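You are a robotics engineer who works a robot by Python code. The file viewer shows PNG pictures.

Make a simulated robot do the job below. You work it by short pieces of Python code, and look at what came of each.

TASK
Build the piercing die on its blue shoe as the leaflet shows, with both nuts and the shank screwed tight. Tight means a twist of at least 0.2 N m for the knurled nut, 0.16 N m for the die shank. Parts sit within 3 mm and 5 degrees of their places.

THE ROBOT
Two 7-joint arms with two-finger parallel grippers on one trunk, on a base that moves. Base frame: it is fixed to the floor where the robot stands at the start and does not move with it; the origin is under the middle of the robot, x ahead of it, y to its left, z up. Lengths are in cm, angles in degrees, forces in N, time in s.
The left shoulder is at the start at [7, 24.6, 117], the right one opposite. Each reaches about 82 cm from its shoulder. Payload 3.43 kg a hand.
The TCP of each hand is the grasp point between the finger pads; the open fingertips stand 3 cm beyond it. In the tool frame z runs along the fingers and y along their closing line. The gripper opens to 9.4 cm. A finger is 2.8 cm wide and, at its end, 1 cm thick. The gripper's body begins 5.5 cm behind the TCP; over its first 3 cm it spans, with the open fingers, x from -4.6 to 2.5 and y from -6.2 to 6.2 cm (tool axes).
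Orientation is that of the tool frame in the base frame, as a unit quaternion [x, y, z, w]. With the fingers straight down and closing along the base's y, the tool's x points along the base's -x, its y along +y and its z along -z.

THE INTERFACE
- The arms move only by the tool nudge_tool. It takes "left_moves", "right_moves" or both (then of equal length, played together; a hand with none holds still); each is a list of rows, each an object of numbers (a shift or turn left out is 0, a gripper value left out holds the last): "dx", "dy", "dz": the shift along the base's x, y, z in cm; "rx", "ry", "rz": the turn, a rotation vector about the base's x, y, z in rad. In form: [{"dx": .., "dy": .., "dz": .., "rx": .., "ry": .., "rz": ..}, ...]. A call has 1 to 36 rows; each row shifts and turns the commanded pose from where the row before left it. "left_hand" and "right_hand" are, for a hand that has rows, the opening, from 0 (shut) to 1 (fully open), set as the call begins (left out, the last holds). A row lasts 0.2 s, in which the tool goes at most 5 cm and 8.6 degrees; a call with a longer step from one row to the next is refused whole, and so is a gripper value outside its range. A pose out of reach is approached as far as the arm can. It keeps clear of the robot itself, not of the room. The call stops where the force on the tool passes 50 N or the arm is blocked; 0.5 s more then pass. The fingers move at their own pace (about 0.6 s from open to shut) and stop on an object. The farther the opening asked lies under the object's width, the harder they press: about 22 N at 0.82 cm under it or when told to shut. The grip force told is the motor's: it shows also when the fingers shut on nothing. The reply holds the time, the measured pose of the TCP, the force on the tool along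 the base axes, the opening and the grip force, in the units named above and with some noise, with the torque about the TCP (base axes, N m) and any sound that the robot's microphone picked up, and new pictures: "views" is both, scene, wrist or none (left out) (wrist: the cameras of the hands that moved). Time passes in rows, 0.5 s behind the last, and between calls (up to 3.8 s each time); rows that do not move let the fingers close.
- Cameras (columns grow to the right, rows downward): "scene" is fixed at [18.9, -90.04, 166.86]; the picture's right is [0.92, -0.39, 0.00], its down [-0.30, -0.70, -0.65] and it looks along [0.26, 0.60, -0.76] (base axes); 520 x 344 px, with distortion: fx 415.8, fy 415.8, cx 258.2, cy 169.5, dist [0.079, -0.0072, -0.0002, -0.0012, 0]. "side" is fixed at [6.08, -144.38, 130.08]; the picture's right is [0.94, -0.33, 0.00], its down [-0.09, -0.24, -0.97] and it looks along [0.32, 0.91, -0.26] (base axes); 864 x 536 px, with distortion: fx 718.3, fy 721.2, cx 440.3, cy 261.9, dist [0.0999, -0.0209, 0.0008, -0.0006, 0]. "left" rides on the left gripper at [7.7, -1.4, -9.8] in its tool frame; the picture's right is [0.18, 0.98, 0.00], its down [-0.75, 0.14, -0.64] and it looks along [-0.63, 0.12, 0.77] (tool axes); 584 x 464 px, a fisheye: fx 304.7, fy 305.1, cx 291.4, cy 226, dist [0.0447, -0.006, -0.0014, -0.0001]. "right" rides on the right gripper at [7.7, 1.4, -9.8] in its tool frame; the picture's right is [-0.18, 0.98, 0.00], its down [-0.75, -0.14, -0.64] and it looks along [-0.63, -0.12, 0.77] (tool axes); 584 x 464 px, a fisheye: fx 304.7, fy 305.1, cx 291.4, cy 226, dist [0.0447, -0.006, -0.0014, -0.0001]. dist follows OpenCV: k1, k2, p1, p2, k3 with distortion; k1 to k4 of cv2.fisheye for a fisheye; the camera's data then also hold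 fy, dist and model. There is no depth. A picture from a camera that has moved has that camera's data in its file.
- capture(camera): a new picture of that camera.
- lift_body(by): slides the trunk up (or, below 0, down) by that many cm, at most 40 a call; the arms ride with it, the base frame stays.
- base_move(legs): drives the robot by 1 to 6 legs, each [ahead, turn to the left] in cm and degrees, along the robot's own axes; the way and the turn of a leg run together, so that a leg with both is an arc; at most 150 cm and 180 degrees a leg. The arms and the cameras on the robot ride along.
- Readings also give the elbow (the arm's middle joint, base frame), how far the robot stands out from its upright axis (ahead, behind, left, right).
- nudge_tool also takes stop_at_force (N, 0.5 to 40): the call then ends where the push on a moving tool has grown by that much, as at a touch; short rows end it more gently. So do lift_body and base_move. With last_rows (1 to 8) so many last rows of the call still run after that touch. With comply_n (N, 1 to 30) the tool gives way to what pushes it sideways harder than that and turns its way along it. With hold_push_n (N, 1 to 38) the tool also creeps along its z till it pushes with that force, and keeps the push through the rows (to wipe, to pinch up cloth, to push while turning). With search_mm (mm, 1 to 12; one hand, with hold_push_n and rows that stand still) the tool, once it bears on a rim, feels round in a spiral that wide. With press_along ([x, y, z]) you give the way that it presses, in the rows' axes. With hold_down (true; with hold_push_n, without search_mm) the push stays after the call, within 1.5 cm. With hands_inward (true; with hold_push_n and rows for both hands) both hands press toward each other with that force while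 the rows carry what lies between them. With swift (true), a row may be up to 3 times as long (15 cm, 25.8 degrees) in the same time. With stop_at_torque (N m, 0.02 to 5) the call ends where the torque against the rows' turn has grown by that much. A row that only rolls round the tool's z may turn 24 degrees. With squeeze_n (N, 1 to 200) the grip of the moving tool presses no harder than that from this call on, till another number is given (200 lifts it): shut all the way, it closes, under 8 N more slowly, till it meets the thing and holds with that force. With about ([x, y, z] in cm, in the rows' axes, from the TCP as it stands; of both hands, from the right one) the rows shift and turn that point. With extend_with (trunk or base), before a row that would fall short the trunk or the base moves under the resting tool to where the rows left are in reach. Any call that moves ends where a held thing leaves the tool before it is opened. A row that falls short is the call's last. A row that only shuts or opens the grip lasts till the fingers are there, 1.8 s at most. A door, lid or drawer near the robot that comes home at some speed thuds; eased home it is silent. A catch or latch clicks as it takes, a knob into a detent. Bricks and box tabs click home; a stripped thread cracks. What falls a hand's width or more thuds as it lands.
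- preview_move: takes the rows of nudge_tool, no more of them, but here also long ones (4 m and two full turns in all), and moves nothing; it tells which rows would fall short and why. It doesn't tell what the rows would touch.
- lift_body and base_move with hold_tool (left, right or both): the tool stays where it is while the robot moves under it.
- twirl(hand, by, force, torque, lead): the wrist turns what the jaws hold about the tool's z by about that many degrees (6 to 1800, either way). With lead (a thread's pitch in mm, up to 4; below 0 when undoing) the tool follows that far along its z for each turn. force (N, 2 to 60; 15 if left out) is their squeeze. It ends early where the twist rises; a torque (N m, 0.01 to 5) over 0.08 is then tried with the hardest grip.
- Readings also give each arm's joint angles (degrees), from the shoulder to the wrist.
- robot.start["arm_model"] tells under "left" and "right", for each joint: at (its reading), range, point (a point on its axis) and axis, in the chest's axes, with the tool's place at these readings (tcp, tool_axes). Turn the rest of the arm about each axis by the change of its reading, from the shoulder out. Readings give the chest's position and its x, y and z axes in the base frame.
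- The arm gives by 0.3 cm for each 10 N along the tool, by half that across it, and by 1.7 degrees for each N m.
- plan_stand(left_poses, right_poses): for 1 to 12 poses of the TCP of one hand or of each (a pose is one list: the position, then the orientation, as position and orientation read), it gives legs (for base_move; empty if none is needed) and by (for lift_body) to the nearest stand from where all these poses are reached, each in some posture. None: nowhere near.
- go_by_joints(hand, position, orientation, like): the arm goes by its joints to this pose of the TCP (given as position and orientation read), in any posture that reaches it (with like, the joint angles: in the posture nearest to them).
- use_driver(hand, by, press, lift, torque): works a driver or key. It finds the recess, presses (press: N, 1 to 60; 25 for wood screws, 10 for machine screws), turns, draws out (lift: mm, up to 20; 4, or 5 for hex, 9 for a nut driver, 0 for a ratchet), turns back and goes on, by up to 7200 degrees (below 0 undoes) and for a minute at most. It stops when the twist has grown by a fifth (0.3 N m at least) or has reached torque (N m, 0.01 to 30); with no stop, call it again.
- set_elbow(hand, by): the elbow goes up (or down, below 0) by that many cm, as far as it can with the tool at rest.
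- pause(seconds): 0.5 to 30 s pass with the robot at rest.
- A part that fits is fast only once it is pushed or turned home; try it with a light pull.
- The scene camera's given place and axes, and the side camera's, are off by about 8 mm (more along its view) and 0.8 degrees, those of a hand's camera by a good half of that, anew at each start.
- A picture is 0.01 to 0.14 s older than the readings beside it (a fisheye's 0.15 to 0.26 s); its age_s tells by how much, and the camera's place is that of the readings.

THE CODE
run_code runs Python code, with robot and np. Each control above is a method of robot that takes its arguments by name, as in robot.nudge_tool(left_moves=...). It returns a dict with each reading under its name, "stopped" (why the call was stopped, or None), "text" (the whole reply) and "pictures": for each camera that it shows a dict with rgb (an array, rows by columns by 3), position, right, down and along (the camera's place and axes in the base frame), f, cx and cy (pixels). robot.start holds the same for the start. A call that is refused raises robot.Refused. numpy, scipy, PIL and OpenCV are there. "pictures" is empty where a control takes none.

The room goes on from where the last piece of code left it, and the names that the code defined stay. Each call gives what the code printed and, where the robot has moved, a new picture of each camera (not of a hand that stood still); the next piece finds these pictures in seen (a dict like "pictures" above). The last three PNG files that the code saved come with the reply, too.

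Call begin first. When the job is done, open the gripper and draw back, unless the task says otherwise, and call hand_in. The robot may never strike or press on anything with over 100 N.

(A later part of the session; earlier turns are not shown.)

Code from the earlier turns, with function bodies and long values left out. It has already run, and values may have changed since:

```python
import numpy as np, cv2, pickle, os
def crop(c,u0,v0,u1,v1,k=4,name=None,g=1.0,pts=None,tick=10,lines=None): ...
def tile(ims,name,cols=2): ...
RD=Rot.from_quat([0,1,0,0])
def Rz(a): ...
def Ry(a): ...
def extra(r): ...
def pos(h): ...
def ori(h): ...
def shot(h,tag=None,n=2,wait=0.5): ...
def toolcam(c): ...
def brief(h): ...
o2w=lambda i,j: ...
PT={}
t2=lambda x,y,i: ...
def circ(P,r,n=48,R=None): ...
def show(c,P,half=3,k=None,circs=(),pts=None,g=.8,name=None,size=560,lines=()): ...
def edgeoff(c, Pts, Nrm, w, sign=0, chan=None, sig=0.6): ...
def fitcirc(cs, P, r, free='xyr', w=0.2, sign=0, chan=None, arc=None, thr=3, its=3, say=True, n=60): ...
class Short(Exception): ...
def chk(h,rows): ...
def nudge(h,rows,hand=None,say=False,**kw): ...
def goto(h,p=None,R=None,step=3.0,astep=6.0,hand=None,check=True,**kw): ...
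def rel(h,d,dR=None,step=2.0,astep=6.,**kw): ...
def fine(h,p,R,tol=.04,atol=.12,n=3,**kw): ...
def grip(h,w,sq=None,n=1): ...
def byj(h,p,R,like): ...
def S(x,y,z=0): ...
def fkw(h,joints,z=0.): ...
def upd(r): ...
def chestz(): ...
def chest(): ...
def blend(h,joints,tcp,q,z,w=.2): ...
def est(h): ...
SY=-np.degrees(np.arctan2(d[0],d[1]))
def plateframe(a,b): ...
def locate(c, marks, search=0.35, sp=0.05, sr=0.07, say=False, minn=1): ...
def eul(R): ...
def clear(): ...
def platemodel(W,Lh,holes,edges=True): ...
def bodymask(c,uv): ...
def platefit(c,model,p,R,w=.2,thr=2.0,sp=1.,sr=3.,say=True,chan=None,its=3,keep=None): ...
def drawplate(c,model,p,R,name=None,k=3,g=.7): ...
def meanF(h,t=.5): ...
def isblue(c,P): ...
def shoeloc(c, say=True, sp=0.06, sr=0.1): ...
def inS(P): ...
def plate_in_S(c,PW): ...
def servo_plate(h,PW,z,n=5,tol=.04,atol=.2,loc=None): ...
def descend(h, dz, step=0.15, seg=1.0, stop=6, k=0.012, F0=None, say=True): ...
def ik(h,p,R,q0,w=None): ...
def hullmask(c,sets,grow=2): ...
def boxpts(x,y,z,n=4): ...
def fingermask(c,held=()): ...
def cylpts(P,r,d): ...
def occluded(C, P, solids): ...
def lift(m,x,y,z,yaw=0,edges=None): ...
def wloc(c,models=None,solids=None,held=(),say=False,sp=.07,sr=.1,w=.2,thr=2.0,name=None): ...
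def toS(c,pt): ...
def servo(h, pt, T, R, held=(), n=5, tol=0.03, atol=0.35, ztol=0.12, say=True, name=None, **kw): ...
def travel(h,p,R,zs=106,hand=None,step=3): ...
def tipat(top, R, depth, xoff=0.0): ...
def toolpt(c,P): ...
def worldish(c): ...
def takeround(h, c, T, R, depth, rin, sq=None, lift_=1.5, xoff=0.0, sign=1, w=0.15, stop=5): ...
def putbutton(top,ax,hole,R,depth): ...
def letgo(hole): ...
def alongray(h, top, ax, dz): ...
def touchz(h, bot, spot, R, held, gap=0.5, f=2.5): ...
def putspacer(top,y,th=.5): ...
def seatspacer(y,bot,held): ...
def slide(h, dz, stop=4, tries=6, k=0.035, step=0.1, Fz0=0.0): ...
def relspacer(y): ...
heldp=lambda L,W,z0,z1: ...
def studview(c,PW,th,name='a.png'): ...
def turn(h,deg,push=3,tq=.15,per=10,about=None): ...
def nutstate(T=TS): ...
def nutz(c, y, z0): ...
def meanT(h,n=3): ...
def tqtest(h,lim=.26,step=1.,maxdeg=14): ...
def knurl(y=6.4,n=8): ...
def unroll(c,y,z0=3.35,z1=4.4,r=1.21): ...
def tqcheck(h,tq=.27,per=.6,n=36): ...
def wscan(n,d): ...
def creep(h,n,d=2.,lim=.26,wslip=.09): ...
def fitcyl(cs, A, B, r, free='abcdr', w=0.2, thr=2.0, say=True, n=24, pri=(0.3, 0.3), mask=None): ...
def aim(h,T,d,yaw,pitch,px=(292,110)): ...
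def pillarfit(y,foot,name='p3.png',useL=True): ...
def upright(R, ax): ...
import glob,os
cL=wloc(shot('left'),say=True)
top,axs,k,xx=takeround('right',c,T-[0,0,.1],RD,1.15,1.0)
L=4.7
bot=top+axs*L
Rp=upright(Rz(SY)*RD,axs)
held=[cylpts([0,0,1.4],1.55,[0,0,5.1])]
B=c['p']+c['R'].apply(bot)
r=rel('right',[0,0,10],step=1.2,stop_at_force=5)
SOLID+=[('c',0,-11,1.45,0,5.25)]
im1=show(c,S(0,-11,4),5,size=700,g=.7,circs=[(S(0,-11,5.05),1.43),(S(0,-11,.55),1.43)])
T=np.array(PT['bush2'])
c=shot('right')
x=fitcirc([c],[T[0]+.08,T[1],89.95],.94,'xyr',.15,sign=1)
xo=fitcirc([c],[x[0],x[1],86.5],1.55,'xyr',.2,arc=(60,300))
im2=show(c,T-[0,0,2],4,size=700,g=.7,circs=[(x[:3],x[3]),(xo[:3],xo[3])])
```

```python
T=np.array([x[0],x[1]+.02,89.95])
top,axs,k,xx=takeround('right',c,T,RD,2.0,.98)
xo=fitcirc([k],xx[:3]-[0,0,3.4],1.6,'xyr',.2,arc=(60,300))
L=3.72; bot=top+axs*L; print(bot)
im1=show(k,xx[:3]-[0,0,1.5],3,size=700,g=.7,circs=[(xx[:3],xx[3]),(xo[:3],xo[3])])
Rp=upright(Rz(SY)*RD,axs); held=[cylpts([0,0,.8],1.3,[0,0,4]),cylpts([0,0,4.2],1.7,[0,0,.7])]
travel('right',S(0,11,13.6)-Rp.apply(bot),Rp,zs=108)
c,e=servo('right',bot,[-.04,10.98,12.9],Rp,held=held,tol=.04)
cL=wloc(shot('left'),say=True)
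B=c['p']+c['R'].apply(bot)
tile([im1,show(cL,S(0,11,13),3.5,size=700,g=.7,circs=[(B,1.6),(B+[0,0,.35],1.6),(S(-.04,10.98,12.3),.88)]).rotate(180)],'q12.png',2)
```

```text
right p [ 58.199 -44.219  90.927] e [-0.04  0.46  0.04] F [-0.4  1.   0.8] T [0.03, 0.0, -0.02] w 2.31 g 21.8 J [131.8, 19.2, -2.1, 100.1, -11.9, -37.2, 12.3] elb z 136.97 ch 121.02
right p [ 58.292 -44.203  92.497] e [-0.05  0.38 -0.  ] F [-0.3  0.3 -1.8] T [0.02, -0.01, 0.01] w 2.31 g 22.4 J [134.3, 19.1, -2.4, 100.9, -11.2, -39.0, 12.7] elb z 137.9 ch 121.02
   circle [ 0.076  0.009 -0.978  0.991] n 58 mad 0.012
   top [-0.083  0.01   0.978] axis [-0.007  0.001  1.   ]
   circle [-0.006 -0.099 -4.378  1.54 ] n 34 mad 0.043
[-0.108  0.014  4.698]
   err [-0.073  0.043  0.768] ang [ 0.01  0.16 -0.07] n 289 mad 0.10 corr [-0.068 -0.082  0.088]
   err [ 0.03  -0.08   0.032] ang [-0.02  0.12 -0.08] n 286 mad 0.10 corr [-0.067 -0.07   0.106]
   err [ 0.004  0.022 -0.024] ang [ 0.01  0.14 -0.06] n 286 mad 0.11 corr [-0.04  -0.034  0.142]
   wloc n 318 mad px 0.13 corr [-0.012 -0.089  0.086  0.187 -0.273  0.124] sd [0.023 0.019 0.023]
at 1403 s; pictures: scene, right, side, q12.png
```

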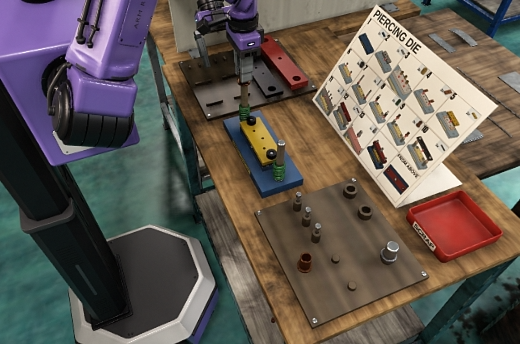

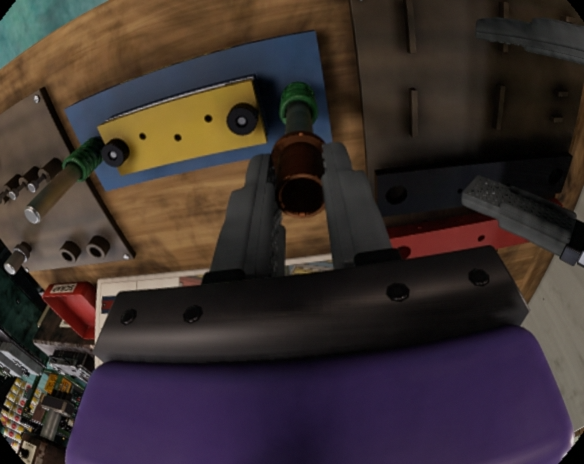

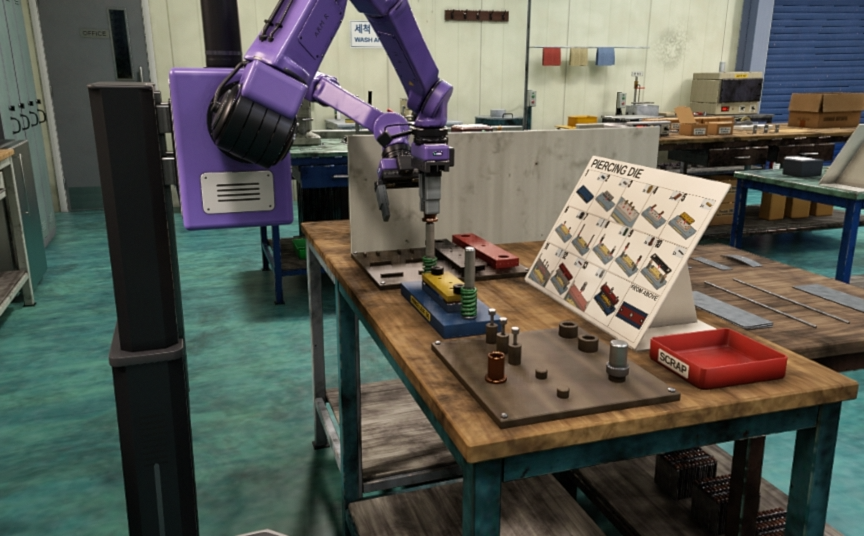

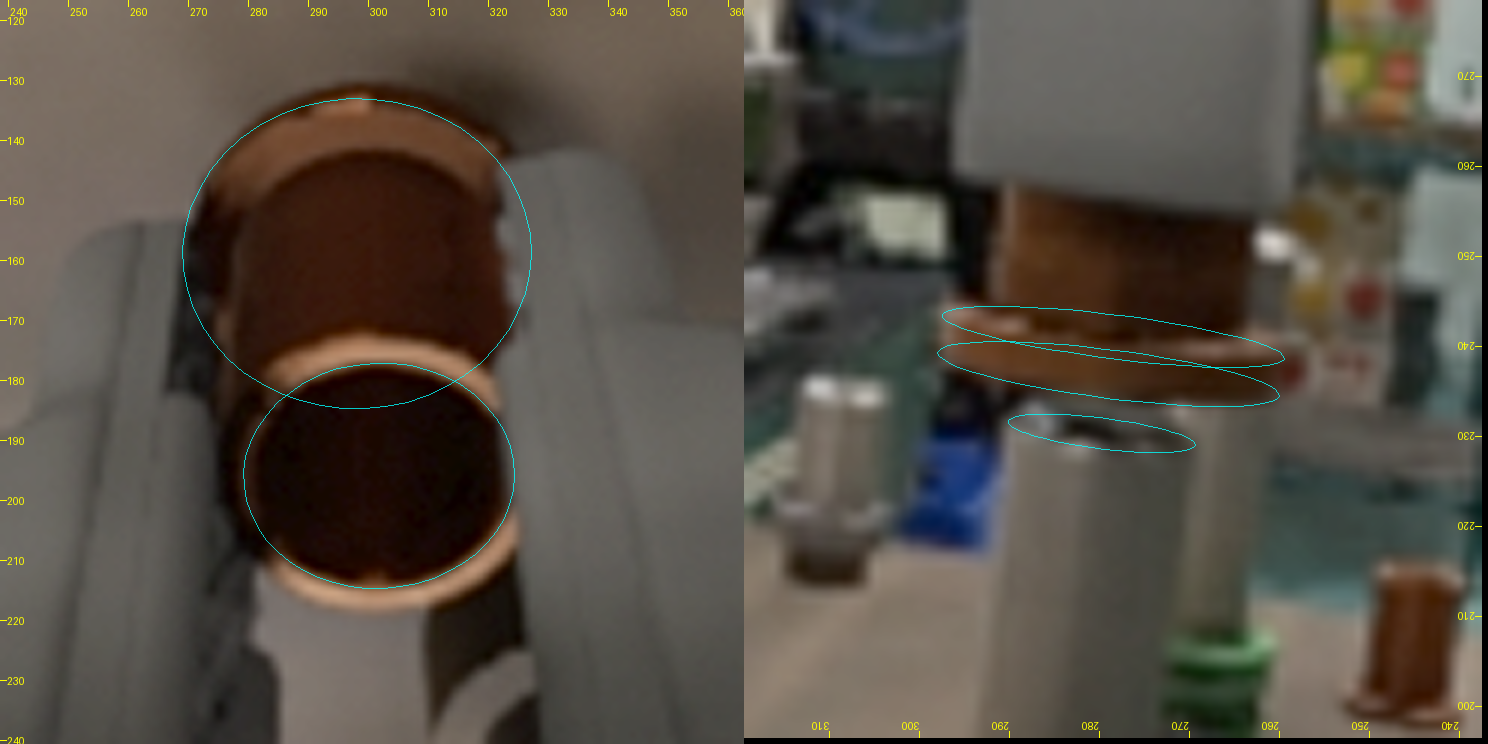

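```python
r=rel('right',[0,0,-1.2],step=.08,stop_at_force=3); brief('right')
assert not r['stopped']
r=descend('right',6.0,step=.25,seg=1.0,stop=4,k=.02)
assert not r['stopped']
r=rel('right',[0,0,-1.0],step=.08,stop_at_force=2.5); brief('right')
c=wloc(shot('right'),held=held); print(toS(c,bot))
cL=wloc(shot('left'),say=True)
show(cL,S(0,11,5),5,size=700,g=.7).rotate(180).save('q13.png')
```

```text
right p [ 50.403 -10.894 103.886] e [-0.21  0.26 -0.45] F [-0.5 -0.8  0.4] T [-0.06, 0.01, 0.01] w 2.31 g 22.0 J [151.8, -9.9, 34.3, 107.5, 2.1, -52.1, 57.5] elb z 144.93 ch 121.09
   z 102.89 F [ 0.4 -0.5 -0.9] T [-0.03, 0.0, 0.01]
   z 101.80 F [ 1.4 -0.2 -0.4] T [-0.03, -0.05, -0.05]
   z 100.84 F [ 0.3 -0.7 -0.1] T [0.0, 0.01, -0.01]
   z 99.85 F [-0.2 -0.6 -0.9] T [0.0, -0.03, -0.02]
   z 98.89 F [-0.3  0.  -0.6] T [-0.02, 0.03, -0.01]
   z 97.85 F [-0.4 -0.8 -0.1] T [-0.02, 0.0, 0.01]
   >> stopped in row 5 (right hand): the force on the tool changed by as much as was asked; the commanded pose now lies on the row's line, as far along as the tool got
right p [ 50.454 -10.912  97.703] e [-0.19  0.36 -0.45] F [-0.9 -0.6  0.2] T [0.01, 0.0, 0.03] w 2.31 g 22.1 J [144.3, -14.7, 31.2, 106.9, -1.2, -42.4, 55.0] elb z 142.12 ch 121.09
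[-0.015 11.013  5.537]
   wloc n 286 mad px 0.13 corr [ 0.025 -0.073  0.031  0.06  -0.198  0.104] sd [0.025 0.02  0.024]
at 1416 s; pictures: scene, right, side, q13.png
```

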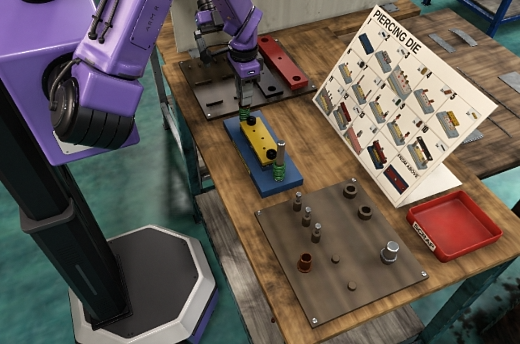

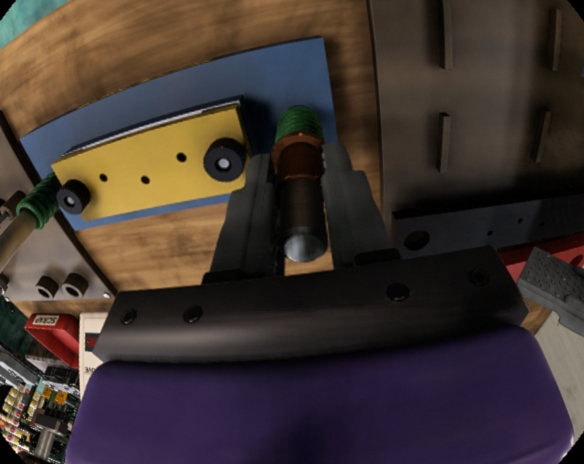

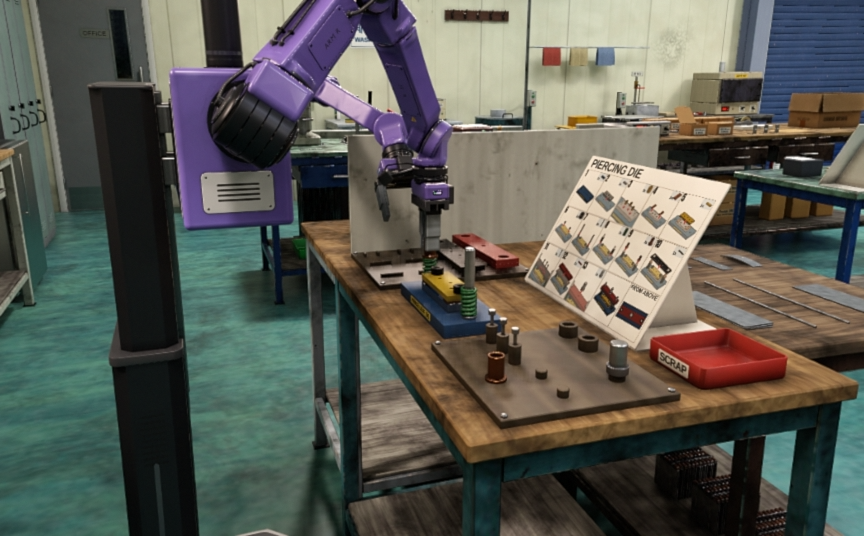

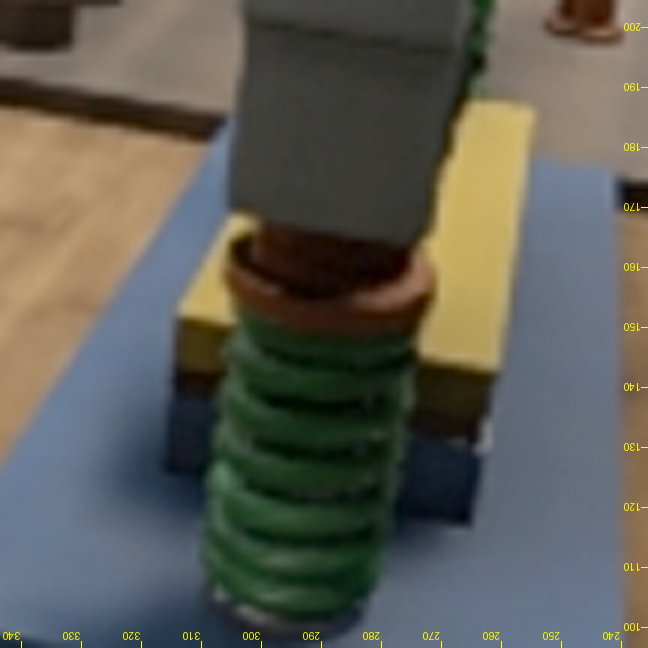

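```python
for i in range(4):
    rel('right',[0,0,-.07]); F=meanF('right'); print(pos('right'),F)
    if F[2]>4: break
c=wloc(shot('right'),held=held); print(toS(c,bot))
rel('right',[0,0,.08]); grip('right',3.3)
r=rel('right',[0,0,7.5],step=1.2,stop_at_force=5); brief('right')
SOLID+=[('c',0,11,1.6,5.3,5.9),('c',0,11,1.2,5.3,9.2)]
cL=wloc(shot('left'),say=True)
im1=show(cL,S(0,11,7),4,size=700,g=.7,circs=[(S(0,11,5.45),1.6),(S(0,11,5.85),1.6),(S(0,11,9.2),1.2)]).rotate(180)
T=np.array(PT['bush1']); print(T)
travel('right',[T[0],T[1],95.5],RD,zs=106,hand=3.8/9.4); c=shot('right')
x=fitcirc([c],[T[0]+.05,T[1],89.97],.98,'xyr',.15,sign=1); 
xo=fitcirc([c],[x[0],x[1],86.6],1.58,'xyr',.2,arc=(60,300)); 
im2=show(c,T-[0,0,2],4,size=700,g=.7,circs=[(x[:3],x[3]),(xo[:3],xo[3])])
tile([im1,im2],'q14.png',2)
```

```text
[ 50.43  -10.9    97.725] [0.7 0.6 0.5]
[ 50.451 -10.869  97.713] [-0.3  0.   4. ]
[ 50.451 -10.869  97.726] [-0.4 -0.9  6. ]
[-0.031 11.01   5.533]
right p [ 50.392 -10.912 104.988] e [-0.23  0.41 -0.4 ] F [ 0.2 -0.4 -1.1] T [-0.02, 0.02, 0.01] w 3.27 g 0.0 J [152.5, -8.5, 35.1, 107.3, 1.9, -54.3, 58.7] elb z 145.26 ch 121.09
   wloc n 287 mad px 0.14 corr [ 0.016 -0.054  0.047  0.077 -0.242  0.117] sd [0.025 0.02  0.027]
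[ 45.564 -55.607  89.912]
   circle [ 45.564 -55.591  89.97    0.975] n 60 mad 0.008
   circle [ 45.578 -55.58   86.6     1.553] n 39 mad 0.013
at 1434 s; pictures: scene, right, side, q14.png
```

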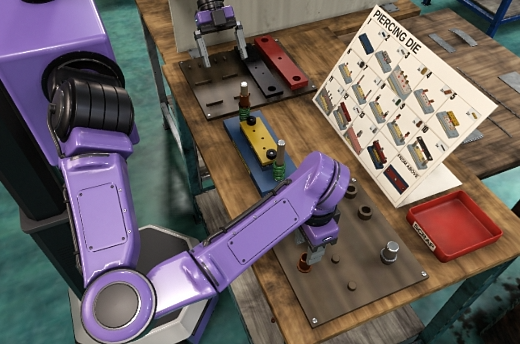

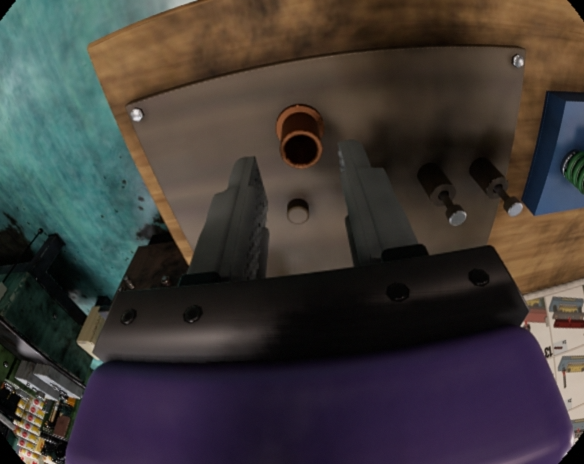

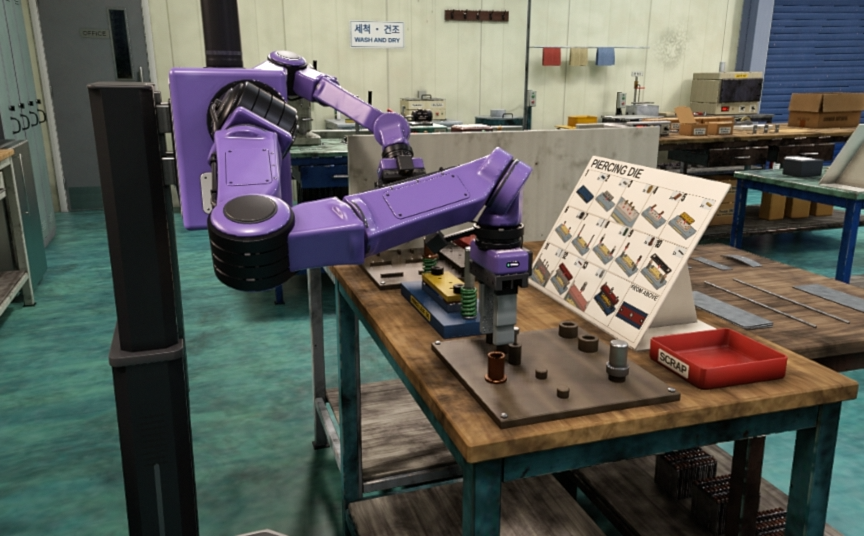

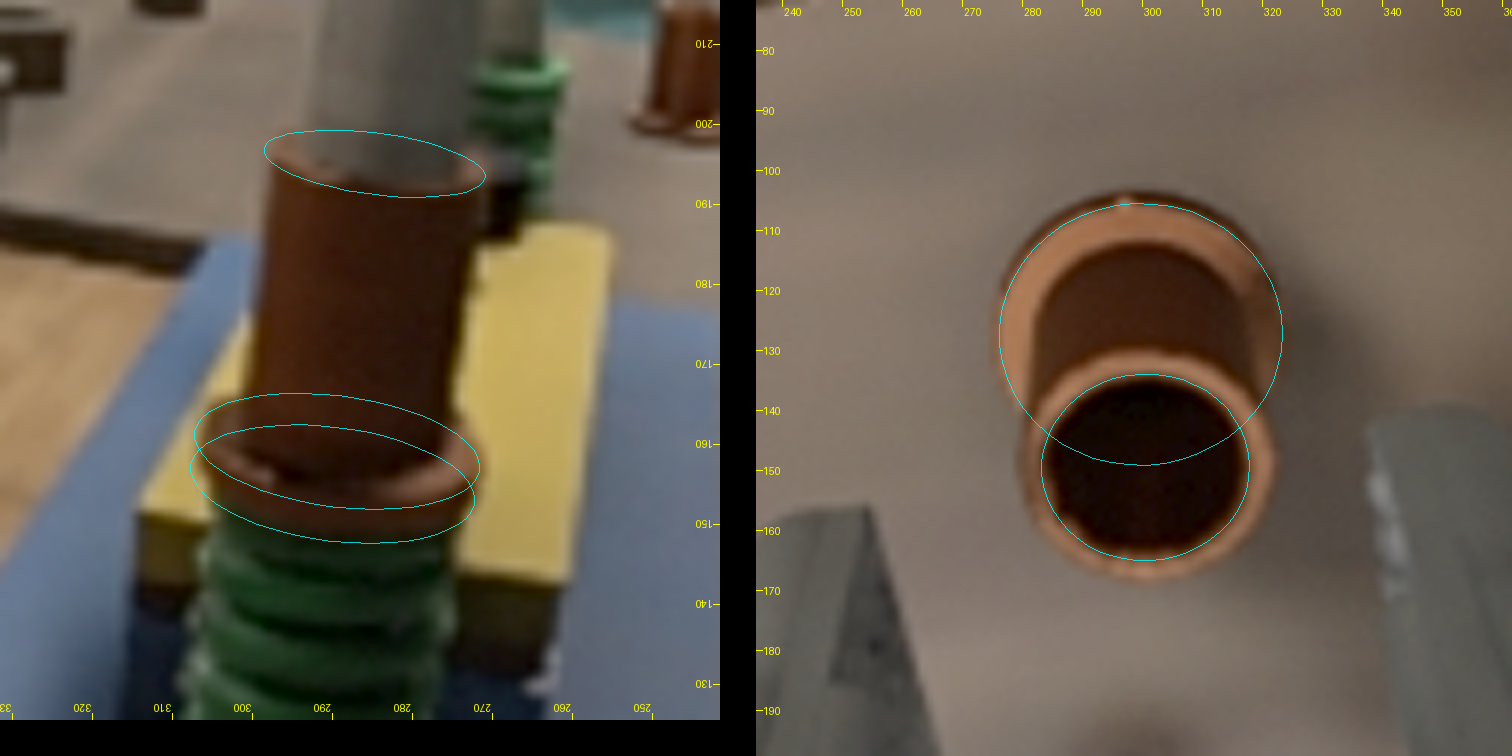

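```python
brief('right')
r=upd(robot.set_elbow(hand='right',by=22)); print(extra(r)); brief('right')
c=shot('right'); x=fitcirc([c],[T[0],T[1],89.97],.98,'xyr',.15,sign=1)
T=np.array([x[0],x[1],89.97])
top,axs,k,xx=takeround('right',c,T,RD,2.0,.98)
L=3.72; bot=top+axs*L; print(bot)
im1=show(k,xx[:3]-[0,0,1.5],3,size=700,g=.7,circs=[(xx[:3],xx[3]),(xx[:3]-[0,0,3.35],1.58)])
Rp=upright(Rz(SY)*RD,axs)
travel('right',S(0,-11,13.6)-Rp.apply(bot),Rp,zs=107); brief('right')
c,e=servo('right',bot,[0,-11,12.9],Rp,held=held,tol=.04)
B=c['p']+c['R'].apply(bot)
tile([im1,show(c,S(0,-11,12),3.5,size=700,g=.7,circs=[(B,1.6),(S(0,-11,12.3),.88),(S(0,-11,8),.88)])],'q15.png',2)
```

```text
right p [ 45.519 -55.632  95.546] e [-0.2  -0.17  0.08] F [-0.5 -0.4 -0.9] T [0.03, 0.03, -0.02] w 3.78 g 0.0 J [149.3, 115.6, 31.7, 119.6, -67.5, -123.0, 57.3] elb z 110.17 ch 121.0
right hand out of reach, approached as far as the arm can: row 1
right p [ 45.517 -55.62   95.666] e [-0.29 -0.13  0.14] F [-0.1  0.  -0.7] T [0.03, 0.01, -0.01] w 3.78 g 0.0 J [22.8, 107.5, 137.2, 119.7, -63.0, -77.7, 41.0] elb z 127.96 ch 120.99
   circle [ 45.623 -55.55   89.97    0.98 ] n 60 mad 0.007
right p [ 45.627 -55.609  90.889] e [-0.19 -0.15  0.06] F [-0.3  0.3  1. ] T [-0.01, 0.02, -0.02] w 2.29 g 21.8 J [32.0, 99.7, 123.6, 116.7, -72.1, -76.5, 42.3] elb z 124.37 ch 121.3
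right p [ 45.615 -55.653  92.424] e [-0.19 -0.15  0.04] F [-1.6  0.2 -1.1] T [0.0, 0.01, -0.01] w 2.29 g 22.0 J [33.3, 101.2, 124.4, 117.7, -69.7, -78.4, 42.5] elb z 125.2 ch 121.3
   circle [-0.037  0.002 -0.921  0.989] n 53 mad 0.009
   top [0.04  0.005 0.921] axis [0.003 0.003 1.   ]
[0.049 0.018 4.641]
right p [ 50.443 -32.942 105.731] e [-0.17 -0.34 -0.48] F [ 0.4 -0.8 -0.5] T [0.01, -0.04, 0.0] w 2.29 g 21.9 J [69.3, 63.5, 118.4, 124.6, -45.8, -129.5, 105.9] elb z 117.29 ch 121.42
   err [0.111 0.015 0.572] ang [-0.07  0.3  -0.01] n 294 mad 0.09 corr [ 0.009 -0.026  0.013]
   err [ 0.025  0.028 -0.015] ang [ 0.21 -0.38 -0.02] n 294 mad 0.09 corr [-0.008 -0.001 -0.021]
   err [-0.066 -0.009  0.041] ang [-0.23 -0.19 -0.  ] n 295 mad 0.09 corr [-0.001  0.001 -0.009]
   err [-0.01  -0.016 -0.094] ang [-0.05  0.24 -0.02] n 298 mad 0.10 corr [-0.021  0.003 -0.001]
at 1454 s; pictures: scene, right, side, q15.png
```

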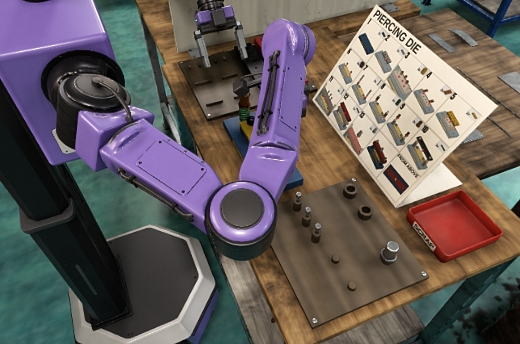

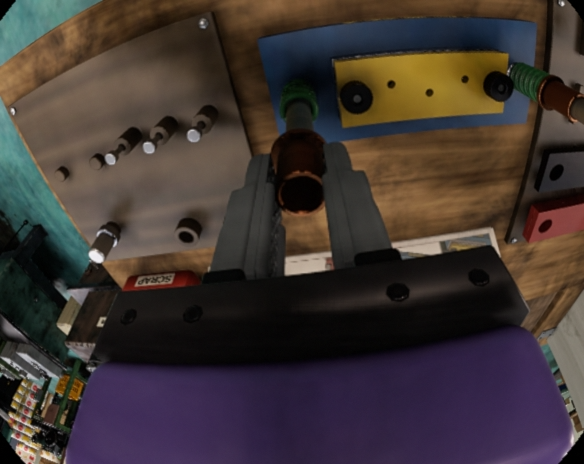

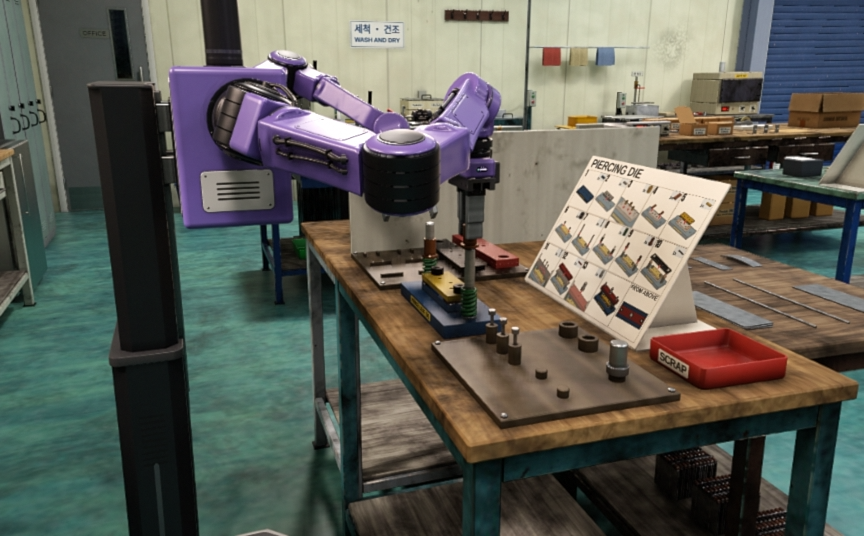

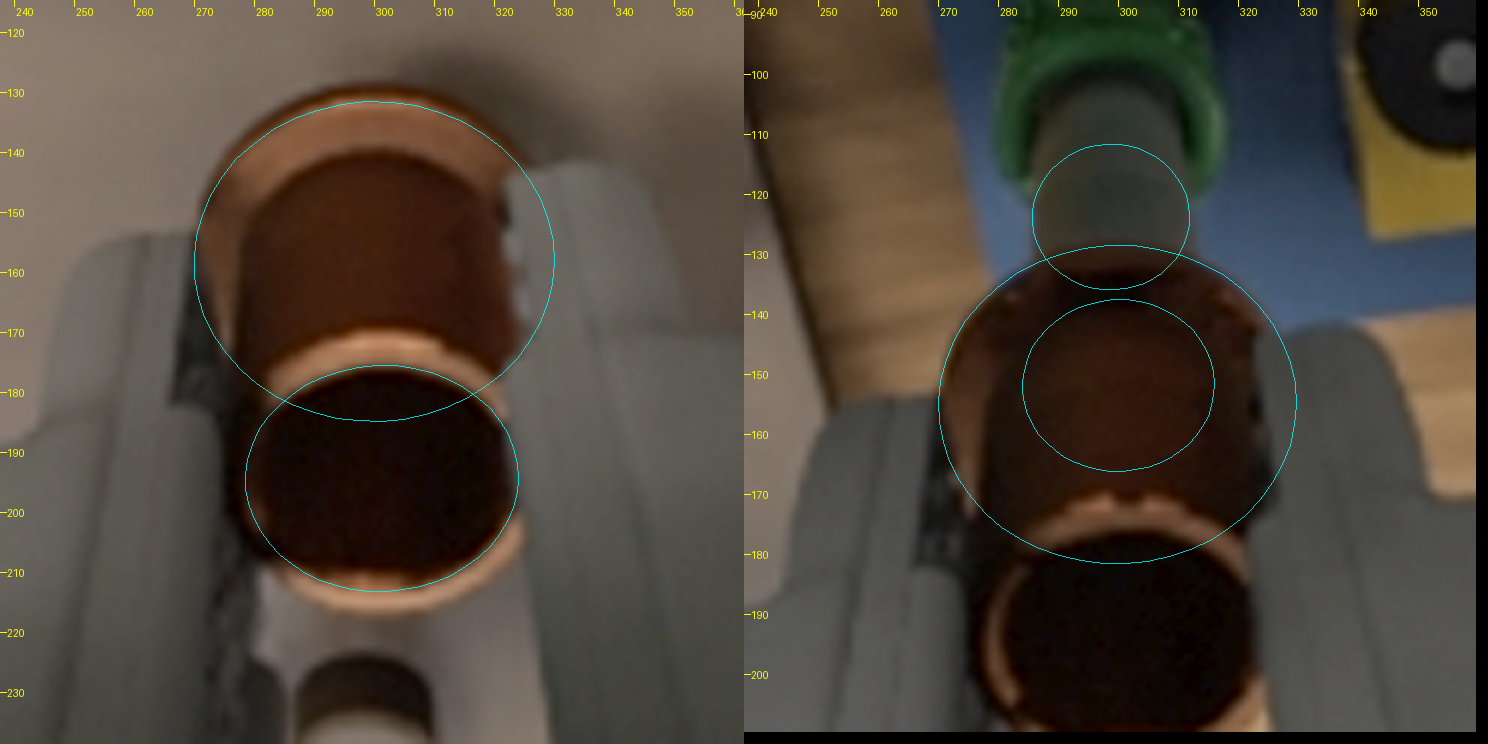

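```python
r=rel('right',[0,0,-1.2],step=.08,stop_at_force=3); brief('right')
assert not r['stopped']
r=descend('right',5.5,step=.25,seg=1.1,stop=4,k=.02)
assert not r['stopped']
r=rel('right',[0,0,-1.2],step=.08,stop_at_force=2.5); brief('right')
for i in range(4):
    rel('right',[0,0,-.07]); F=meanF('right'); print(pos('right'),F)
    if F[2]>4: break
c=wloc(shot('right'),held=held); print(toS(c,bot))
assert toS(c,bot)[2]<5.65
rel('right',[0,0,.08]); grip('right',3.3)
r=rel('right',[0,0,7.5],step=1.2,stop_at_force=5); brief('right')
SOLID+=[('c',0,-11,1.6,5.3,5.9),('c',0,-11,1.2,5.3,9.2)]
print([ (j['range']) for j in robot.start['arm_model']['right']['joints']] if isinstance(robot.start['arm_model']['right'],dict) and 'joints' in robot.start['arm_model']['right'] else robot.start['arm_model']['right'])
```

```text
right p [ 50.406 -32.914 103.972] e [-0.13 -0.2  -0.46] F [-0.1  0.5 -0.1] T [-0.01, -0.01, -0.01] w 2.29 g 22.1 J [67.3, 63.9, 117.3, 124.9, -50.0, -126.1, 103.4] elb z 116.72 ch 121.42
   z 102.86 F [-0.3  0.3 -0.4] T [0.01, 0.0, 0.03]
   z 101.74 F [ 0.5 -0.2 -1.4] T [-0.01, 0.04, 0.03]
   z 100.74 F [-1.   0.3 -0.5] T [0.03, 0.02, -0.02]
   z 99.58 F [-0.1  0.9 -1.1] T [-0.02, 0.0, 0.01]
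   z 98.47 F [-0.3  0.2 -0.4] T [-0.04, 0.0, 0.0]
   >> stopped in row 12 (right hand): the force on the tool changed by as much as was asked; the commanded pose now lies on the row's line, as far along as the tool got
right p [ 50.371 -32.89   97.678] e [-0.16 -0.18 -0.37] F [-0.3  0.4  1.4] T [-0.02, 0.0, -0.02] w 2.29 g 22.2 J [57.1, 63.5, 117.5, 124.4, -63.5, -118.0, 97.1] elb z 113.91 ch 121.13
[ 50.369 -32.89   97.678] [ 0.3 -0.5  0.3]
[ 50.366 -32.867  97.678] [ 0.7 -0.9  3.1]
[ 50.419 -32.912  97.668] [-0.4 -0.7  6.1]
[  0.064 -10.993   5.538]
right p [ 50.358 -32.931 104.983] e [-0.11 -0.16 -0.46] F [ 0.4 -0.2 -0.3] T [-0.01, -0.01, -0.02] w 3.3 g 0.0 J [69.4, 63.9, 117.3, 124.8, -47.0, -127.9, 104.8] elb z 117.19 ch 121.14
{'at': [169.21, -11.94, -47.91, 131.83, 36.77, -60.22, -43.99], 'range': [[-66.0, 170.0], [-23.0, 147.0], [-147.0, 147.0], [2.0, 144.0], [-164.0, 164.0], [-164.0, 164.0], [-172.0, 172.0]], 'point': [[6.99, -17.69, 0.01], [6.99, -24.61, 0.01], [8.58, -22.82, 8.36], [14.33, -20.77, 27.91], [20.26, -29.02, 23.43], [29.13, -44.47, 9.28], [29.14, -44.47, 3.78]], 'axis': [[0.0, -1.0, 0.0001], [0.9823, 0.0, -0.1872], [0.1831, 0.207, 0.9611], [0.7031, 0.6557, -0.2752], [0.3899, -0.6791, -0.622], [-0.6009, -0.6234, -0.5002], [0.0007, -0.0005, -1.0]], 'slides': [False, False, False, False, False, False, False], 'tcp': [29.14, -44.48, -9.72], 'tool_axes': [[-1.0, -0.0002, -0.0007], [-0.0002, 1.0, -0.0005], [0.0007, -0.0005, -1.0]]}
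at 1475 s; pictures: scene, right, side
```

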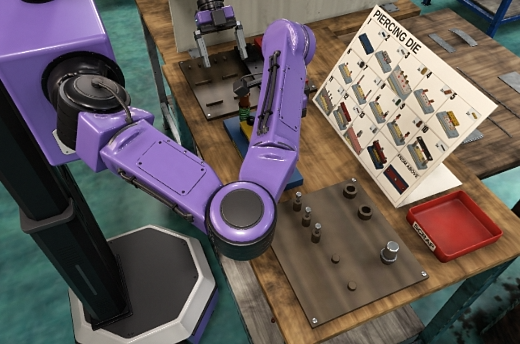

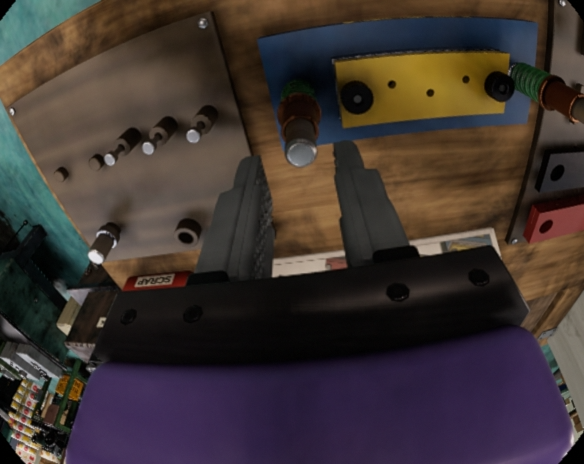

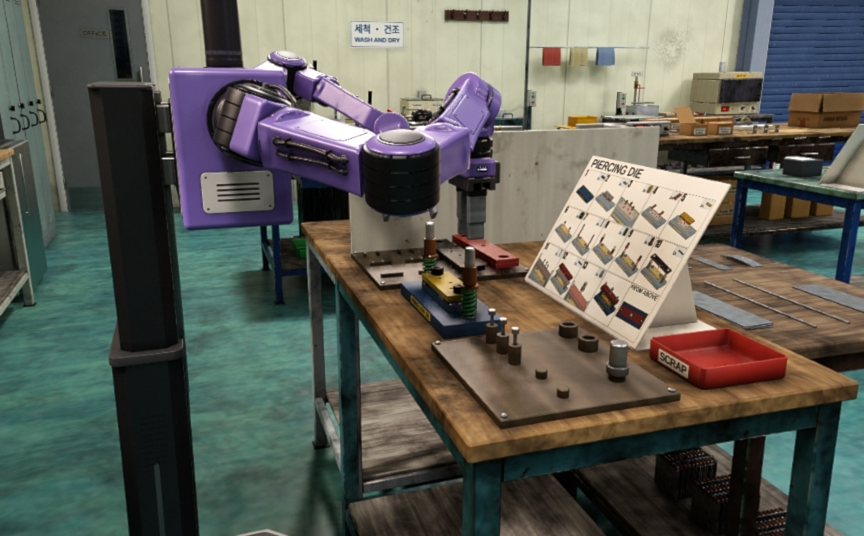

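```python
goto('right',[50.4,-33,111],RD); goto('right',[52,-44,111],RD); brief('right')
r=upd(robot.set_elbow(hand='right',by=24)); print(extra(r)); brief('right')
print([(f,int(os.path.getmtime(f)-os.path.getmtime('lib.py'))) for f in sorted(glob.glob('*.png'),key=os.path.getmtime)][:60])
```

```text
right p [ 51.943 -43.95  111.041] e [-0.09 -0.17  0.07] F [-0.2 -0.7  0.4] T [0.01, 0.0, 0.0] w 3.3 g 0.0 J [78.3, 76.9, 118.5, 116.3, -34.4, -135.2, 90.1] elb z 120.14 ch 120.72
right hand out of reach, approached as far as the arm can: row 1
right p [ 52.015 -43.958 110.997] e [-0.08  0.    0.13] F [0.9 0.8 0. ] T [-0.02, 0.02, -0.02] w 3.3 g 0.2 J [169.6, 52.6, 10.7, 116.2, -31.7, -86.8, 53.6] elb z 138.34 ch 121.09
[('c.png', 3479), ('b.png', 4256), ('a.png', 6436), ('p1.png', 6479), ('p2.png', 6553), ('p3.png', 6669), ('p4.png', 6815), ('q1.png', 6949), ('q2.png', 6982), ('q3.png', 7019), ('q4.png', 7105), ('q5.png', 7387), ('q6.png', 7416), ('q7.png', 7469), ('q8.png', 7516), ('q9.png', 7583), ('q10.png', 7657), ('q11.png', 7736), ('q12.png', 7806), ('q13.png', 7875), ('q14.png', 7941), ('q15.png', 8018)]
at 1480 s; pictures: scene, right, side
```

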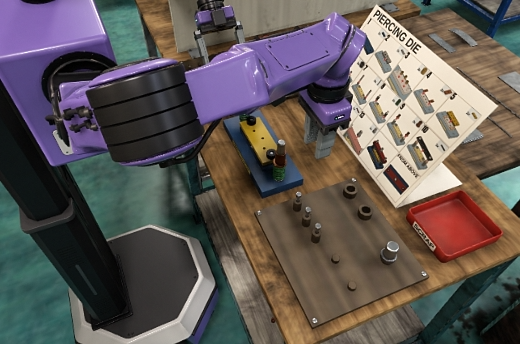

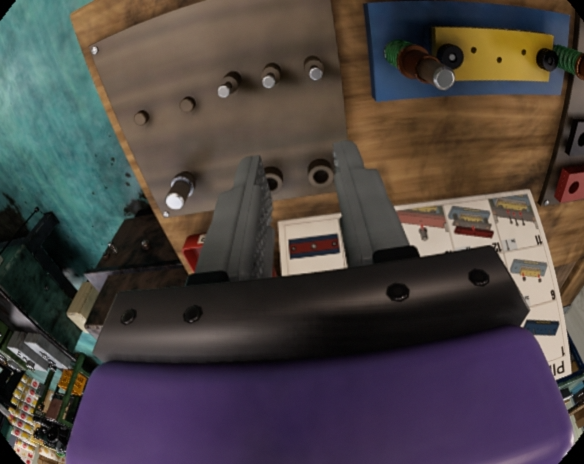

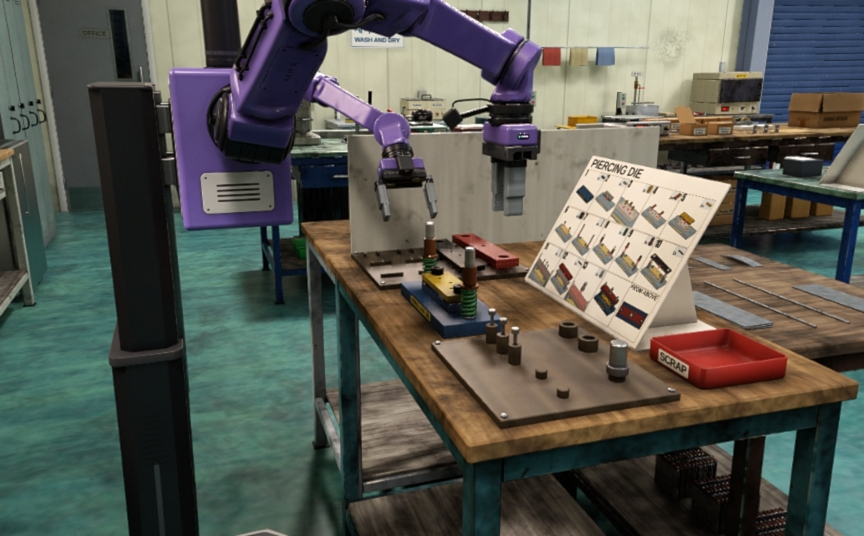

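```python
for T in ([77,-42,92],[77,-20,92],[81,-42,99]):
    for pitch in (-40,-55):
        o=aim('right',T,22,0,pitch); print(T,pitch,o[0],eul(o[1]),'tip',o[0]+o[1].apply([0,0,3]),'cam',o[0]+o[1].apply([7.7,1.4,-9.8]))
```

```text
[77, -42, 92] -40 [ 84.481 -41.697  99.852] [ 0. 40.  0.] tip [ 82.553 -41.697  97.554] cam [ 84.882 -40.297 112.309]
[77, -42, 92] -55 [ 86.258 -41.697  97.648] [ 0. 55.  0.] tip [ 83.801 -41.697  95.928] cam [ 89.87  -40.297 109.577]
[77, -20, 92] -40 [ 84.481 -19.697  99.852] [ 0. 40.  0.] tip [ 82.553 -19.697  97.554] cam [ 84.882 -18.297 112.309]
[77, -20, 92] -55 [ 86.258 -19.697  97.648] [ 0. 55.  0.] tip [ 83.801 -19.697  95.928] cam [ 89.87  -18.297 109.577]
[81, -42, 99] -40 [ 88.481 -41.697 106.852] [ 0. 40.  0.] tip [ 86.553 -41.697 104.554] cam [ 88.882 -40.297 119.309]
[81, -42, 99] -55 [ 90.258 -41.697 104.648] [ 0. 55.  0.] tip [ 87.801 -41.697 102.928] cam [ 93.87  -40.297 116.577]
at 1480 s; pictures: none, as the robot has not moved
```

```python
for T in ([77,-42,92],[77,-20,92],[81,-42,99]):
    for pitch in (25,35,45):
        o=aim('right',T,24,0,pitch); print(T,pitch,o[0],eul(o[1]),'tip',o[0]+o[1].apply([0,0,3]),'cam',o[0]+o[1].apply([7.7,1.4,-9.8]))
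```

```text
[77, -42, 92] 25 [ 71.689 -41.578 103.563] [  0. -25.   0.] tip [ 72.957 -41.578 100.845] cam [ 60.569 -40.178 109.191]
[77, -42, 92] 35 [ 69.762 -41.578 102.466] [  0. -35.   0.] tip [ 71.482 -41.578 100.008] cam [ 57.833 -40.178 106.077]
[77, -42, 92] 45 [ 68.054 -41.578 101.05 ] [  0. -45.   0.] tip [ 70.175 -41.578  98.928] cam [ 55.68  -40.178 102.534]
[77, -20, 92] 25 [ 71.689 -19.578 103.563] [  0. -25.   0.] tip [ 72.957 -19.578 100.845] cam [ 60.569 -18.178 109.191]
[77, -20, 92] 35 [ 69.762 -19.578 102.466] [  0. -35.   0.] tip [ 71.482 -19.578 100.008] cam [ 57.833 -18.178 106.077]
[77, -20, 92] 45 [ 68.054 -19.578 101.05 ] [  0. -45.   0.] tip [ 70.175 -19.578  98.928] cam [ 55.68  -18.178 102.534]
[81, -42, 99] 25 [ 75.689 -41.578 110.563] [  0. -25.   0.] tip [ 76.957 -41.578 107.845] cam [ 64.569 -40.178 116.191]
[81, -42, 99] 35 [ 73.762 -41.578 109.466] [  0. -35.   0.] tip [ 75.482 -41.578 107.008] cam [ 61.833 -40.178 113.077]
[81, -42, 99] 45 [ 72.054 -41.578 108.05 ] [  0. -45.   0.] tip [ 74.175 -41.578 105.928] cam [ 59.68  -40.178 109.534]
at 1480 s; pictures: none, as the robot has not moved
```

```python
Rl=Ry(-35)*RD
goto('right',[60,-44,110],RD); LV=[]
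for y in (-43,-32,-21):
    goto('right',[67,y,106],Rl); LV.append(shot('right'))
goto('right',[62,-40,110],Ry(-10)*RD); goto('right',[52,-50,109],RD); brief('right')
for i,c in enumerate(LV):
    crop(c,60,0,524,270,3.2,None,.9).rotate(180).save('l%d.png'%i)
```

```text
right p [ 52.07  -50.081 108.898] e [-0.12  0.12  0.12] F [ 0.8 -1.2 -0.5] T [0.03, 0.01, 0.01] w 3.3 g 0.0 J [169.5, 72.1, 12.9, 112.4, -41.0, -102.8, 57.5] elb z 130.16 ch 121.14
at 1491 s; pictures: scene, right, side, l0.png, l1.png, l2.png
```

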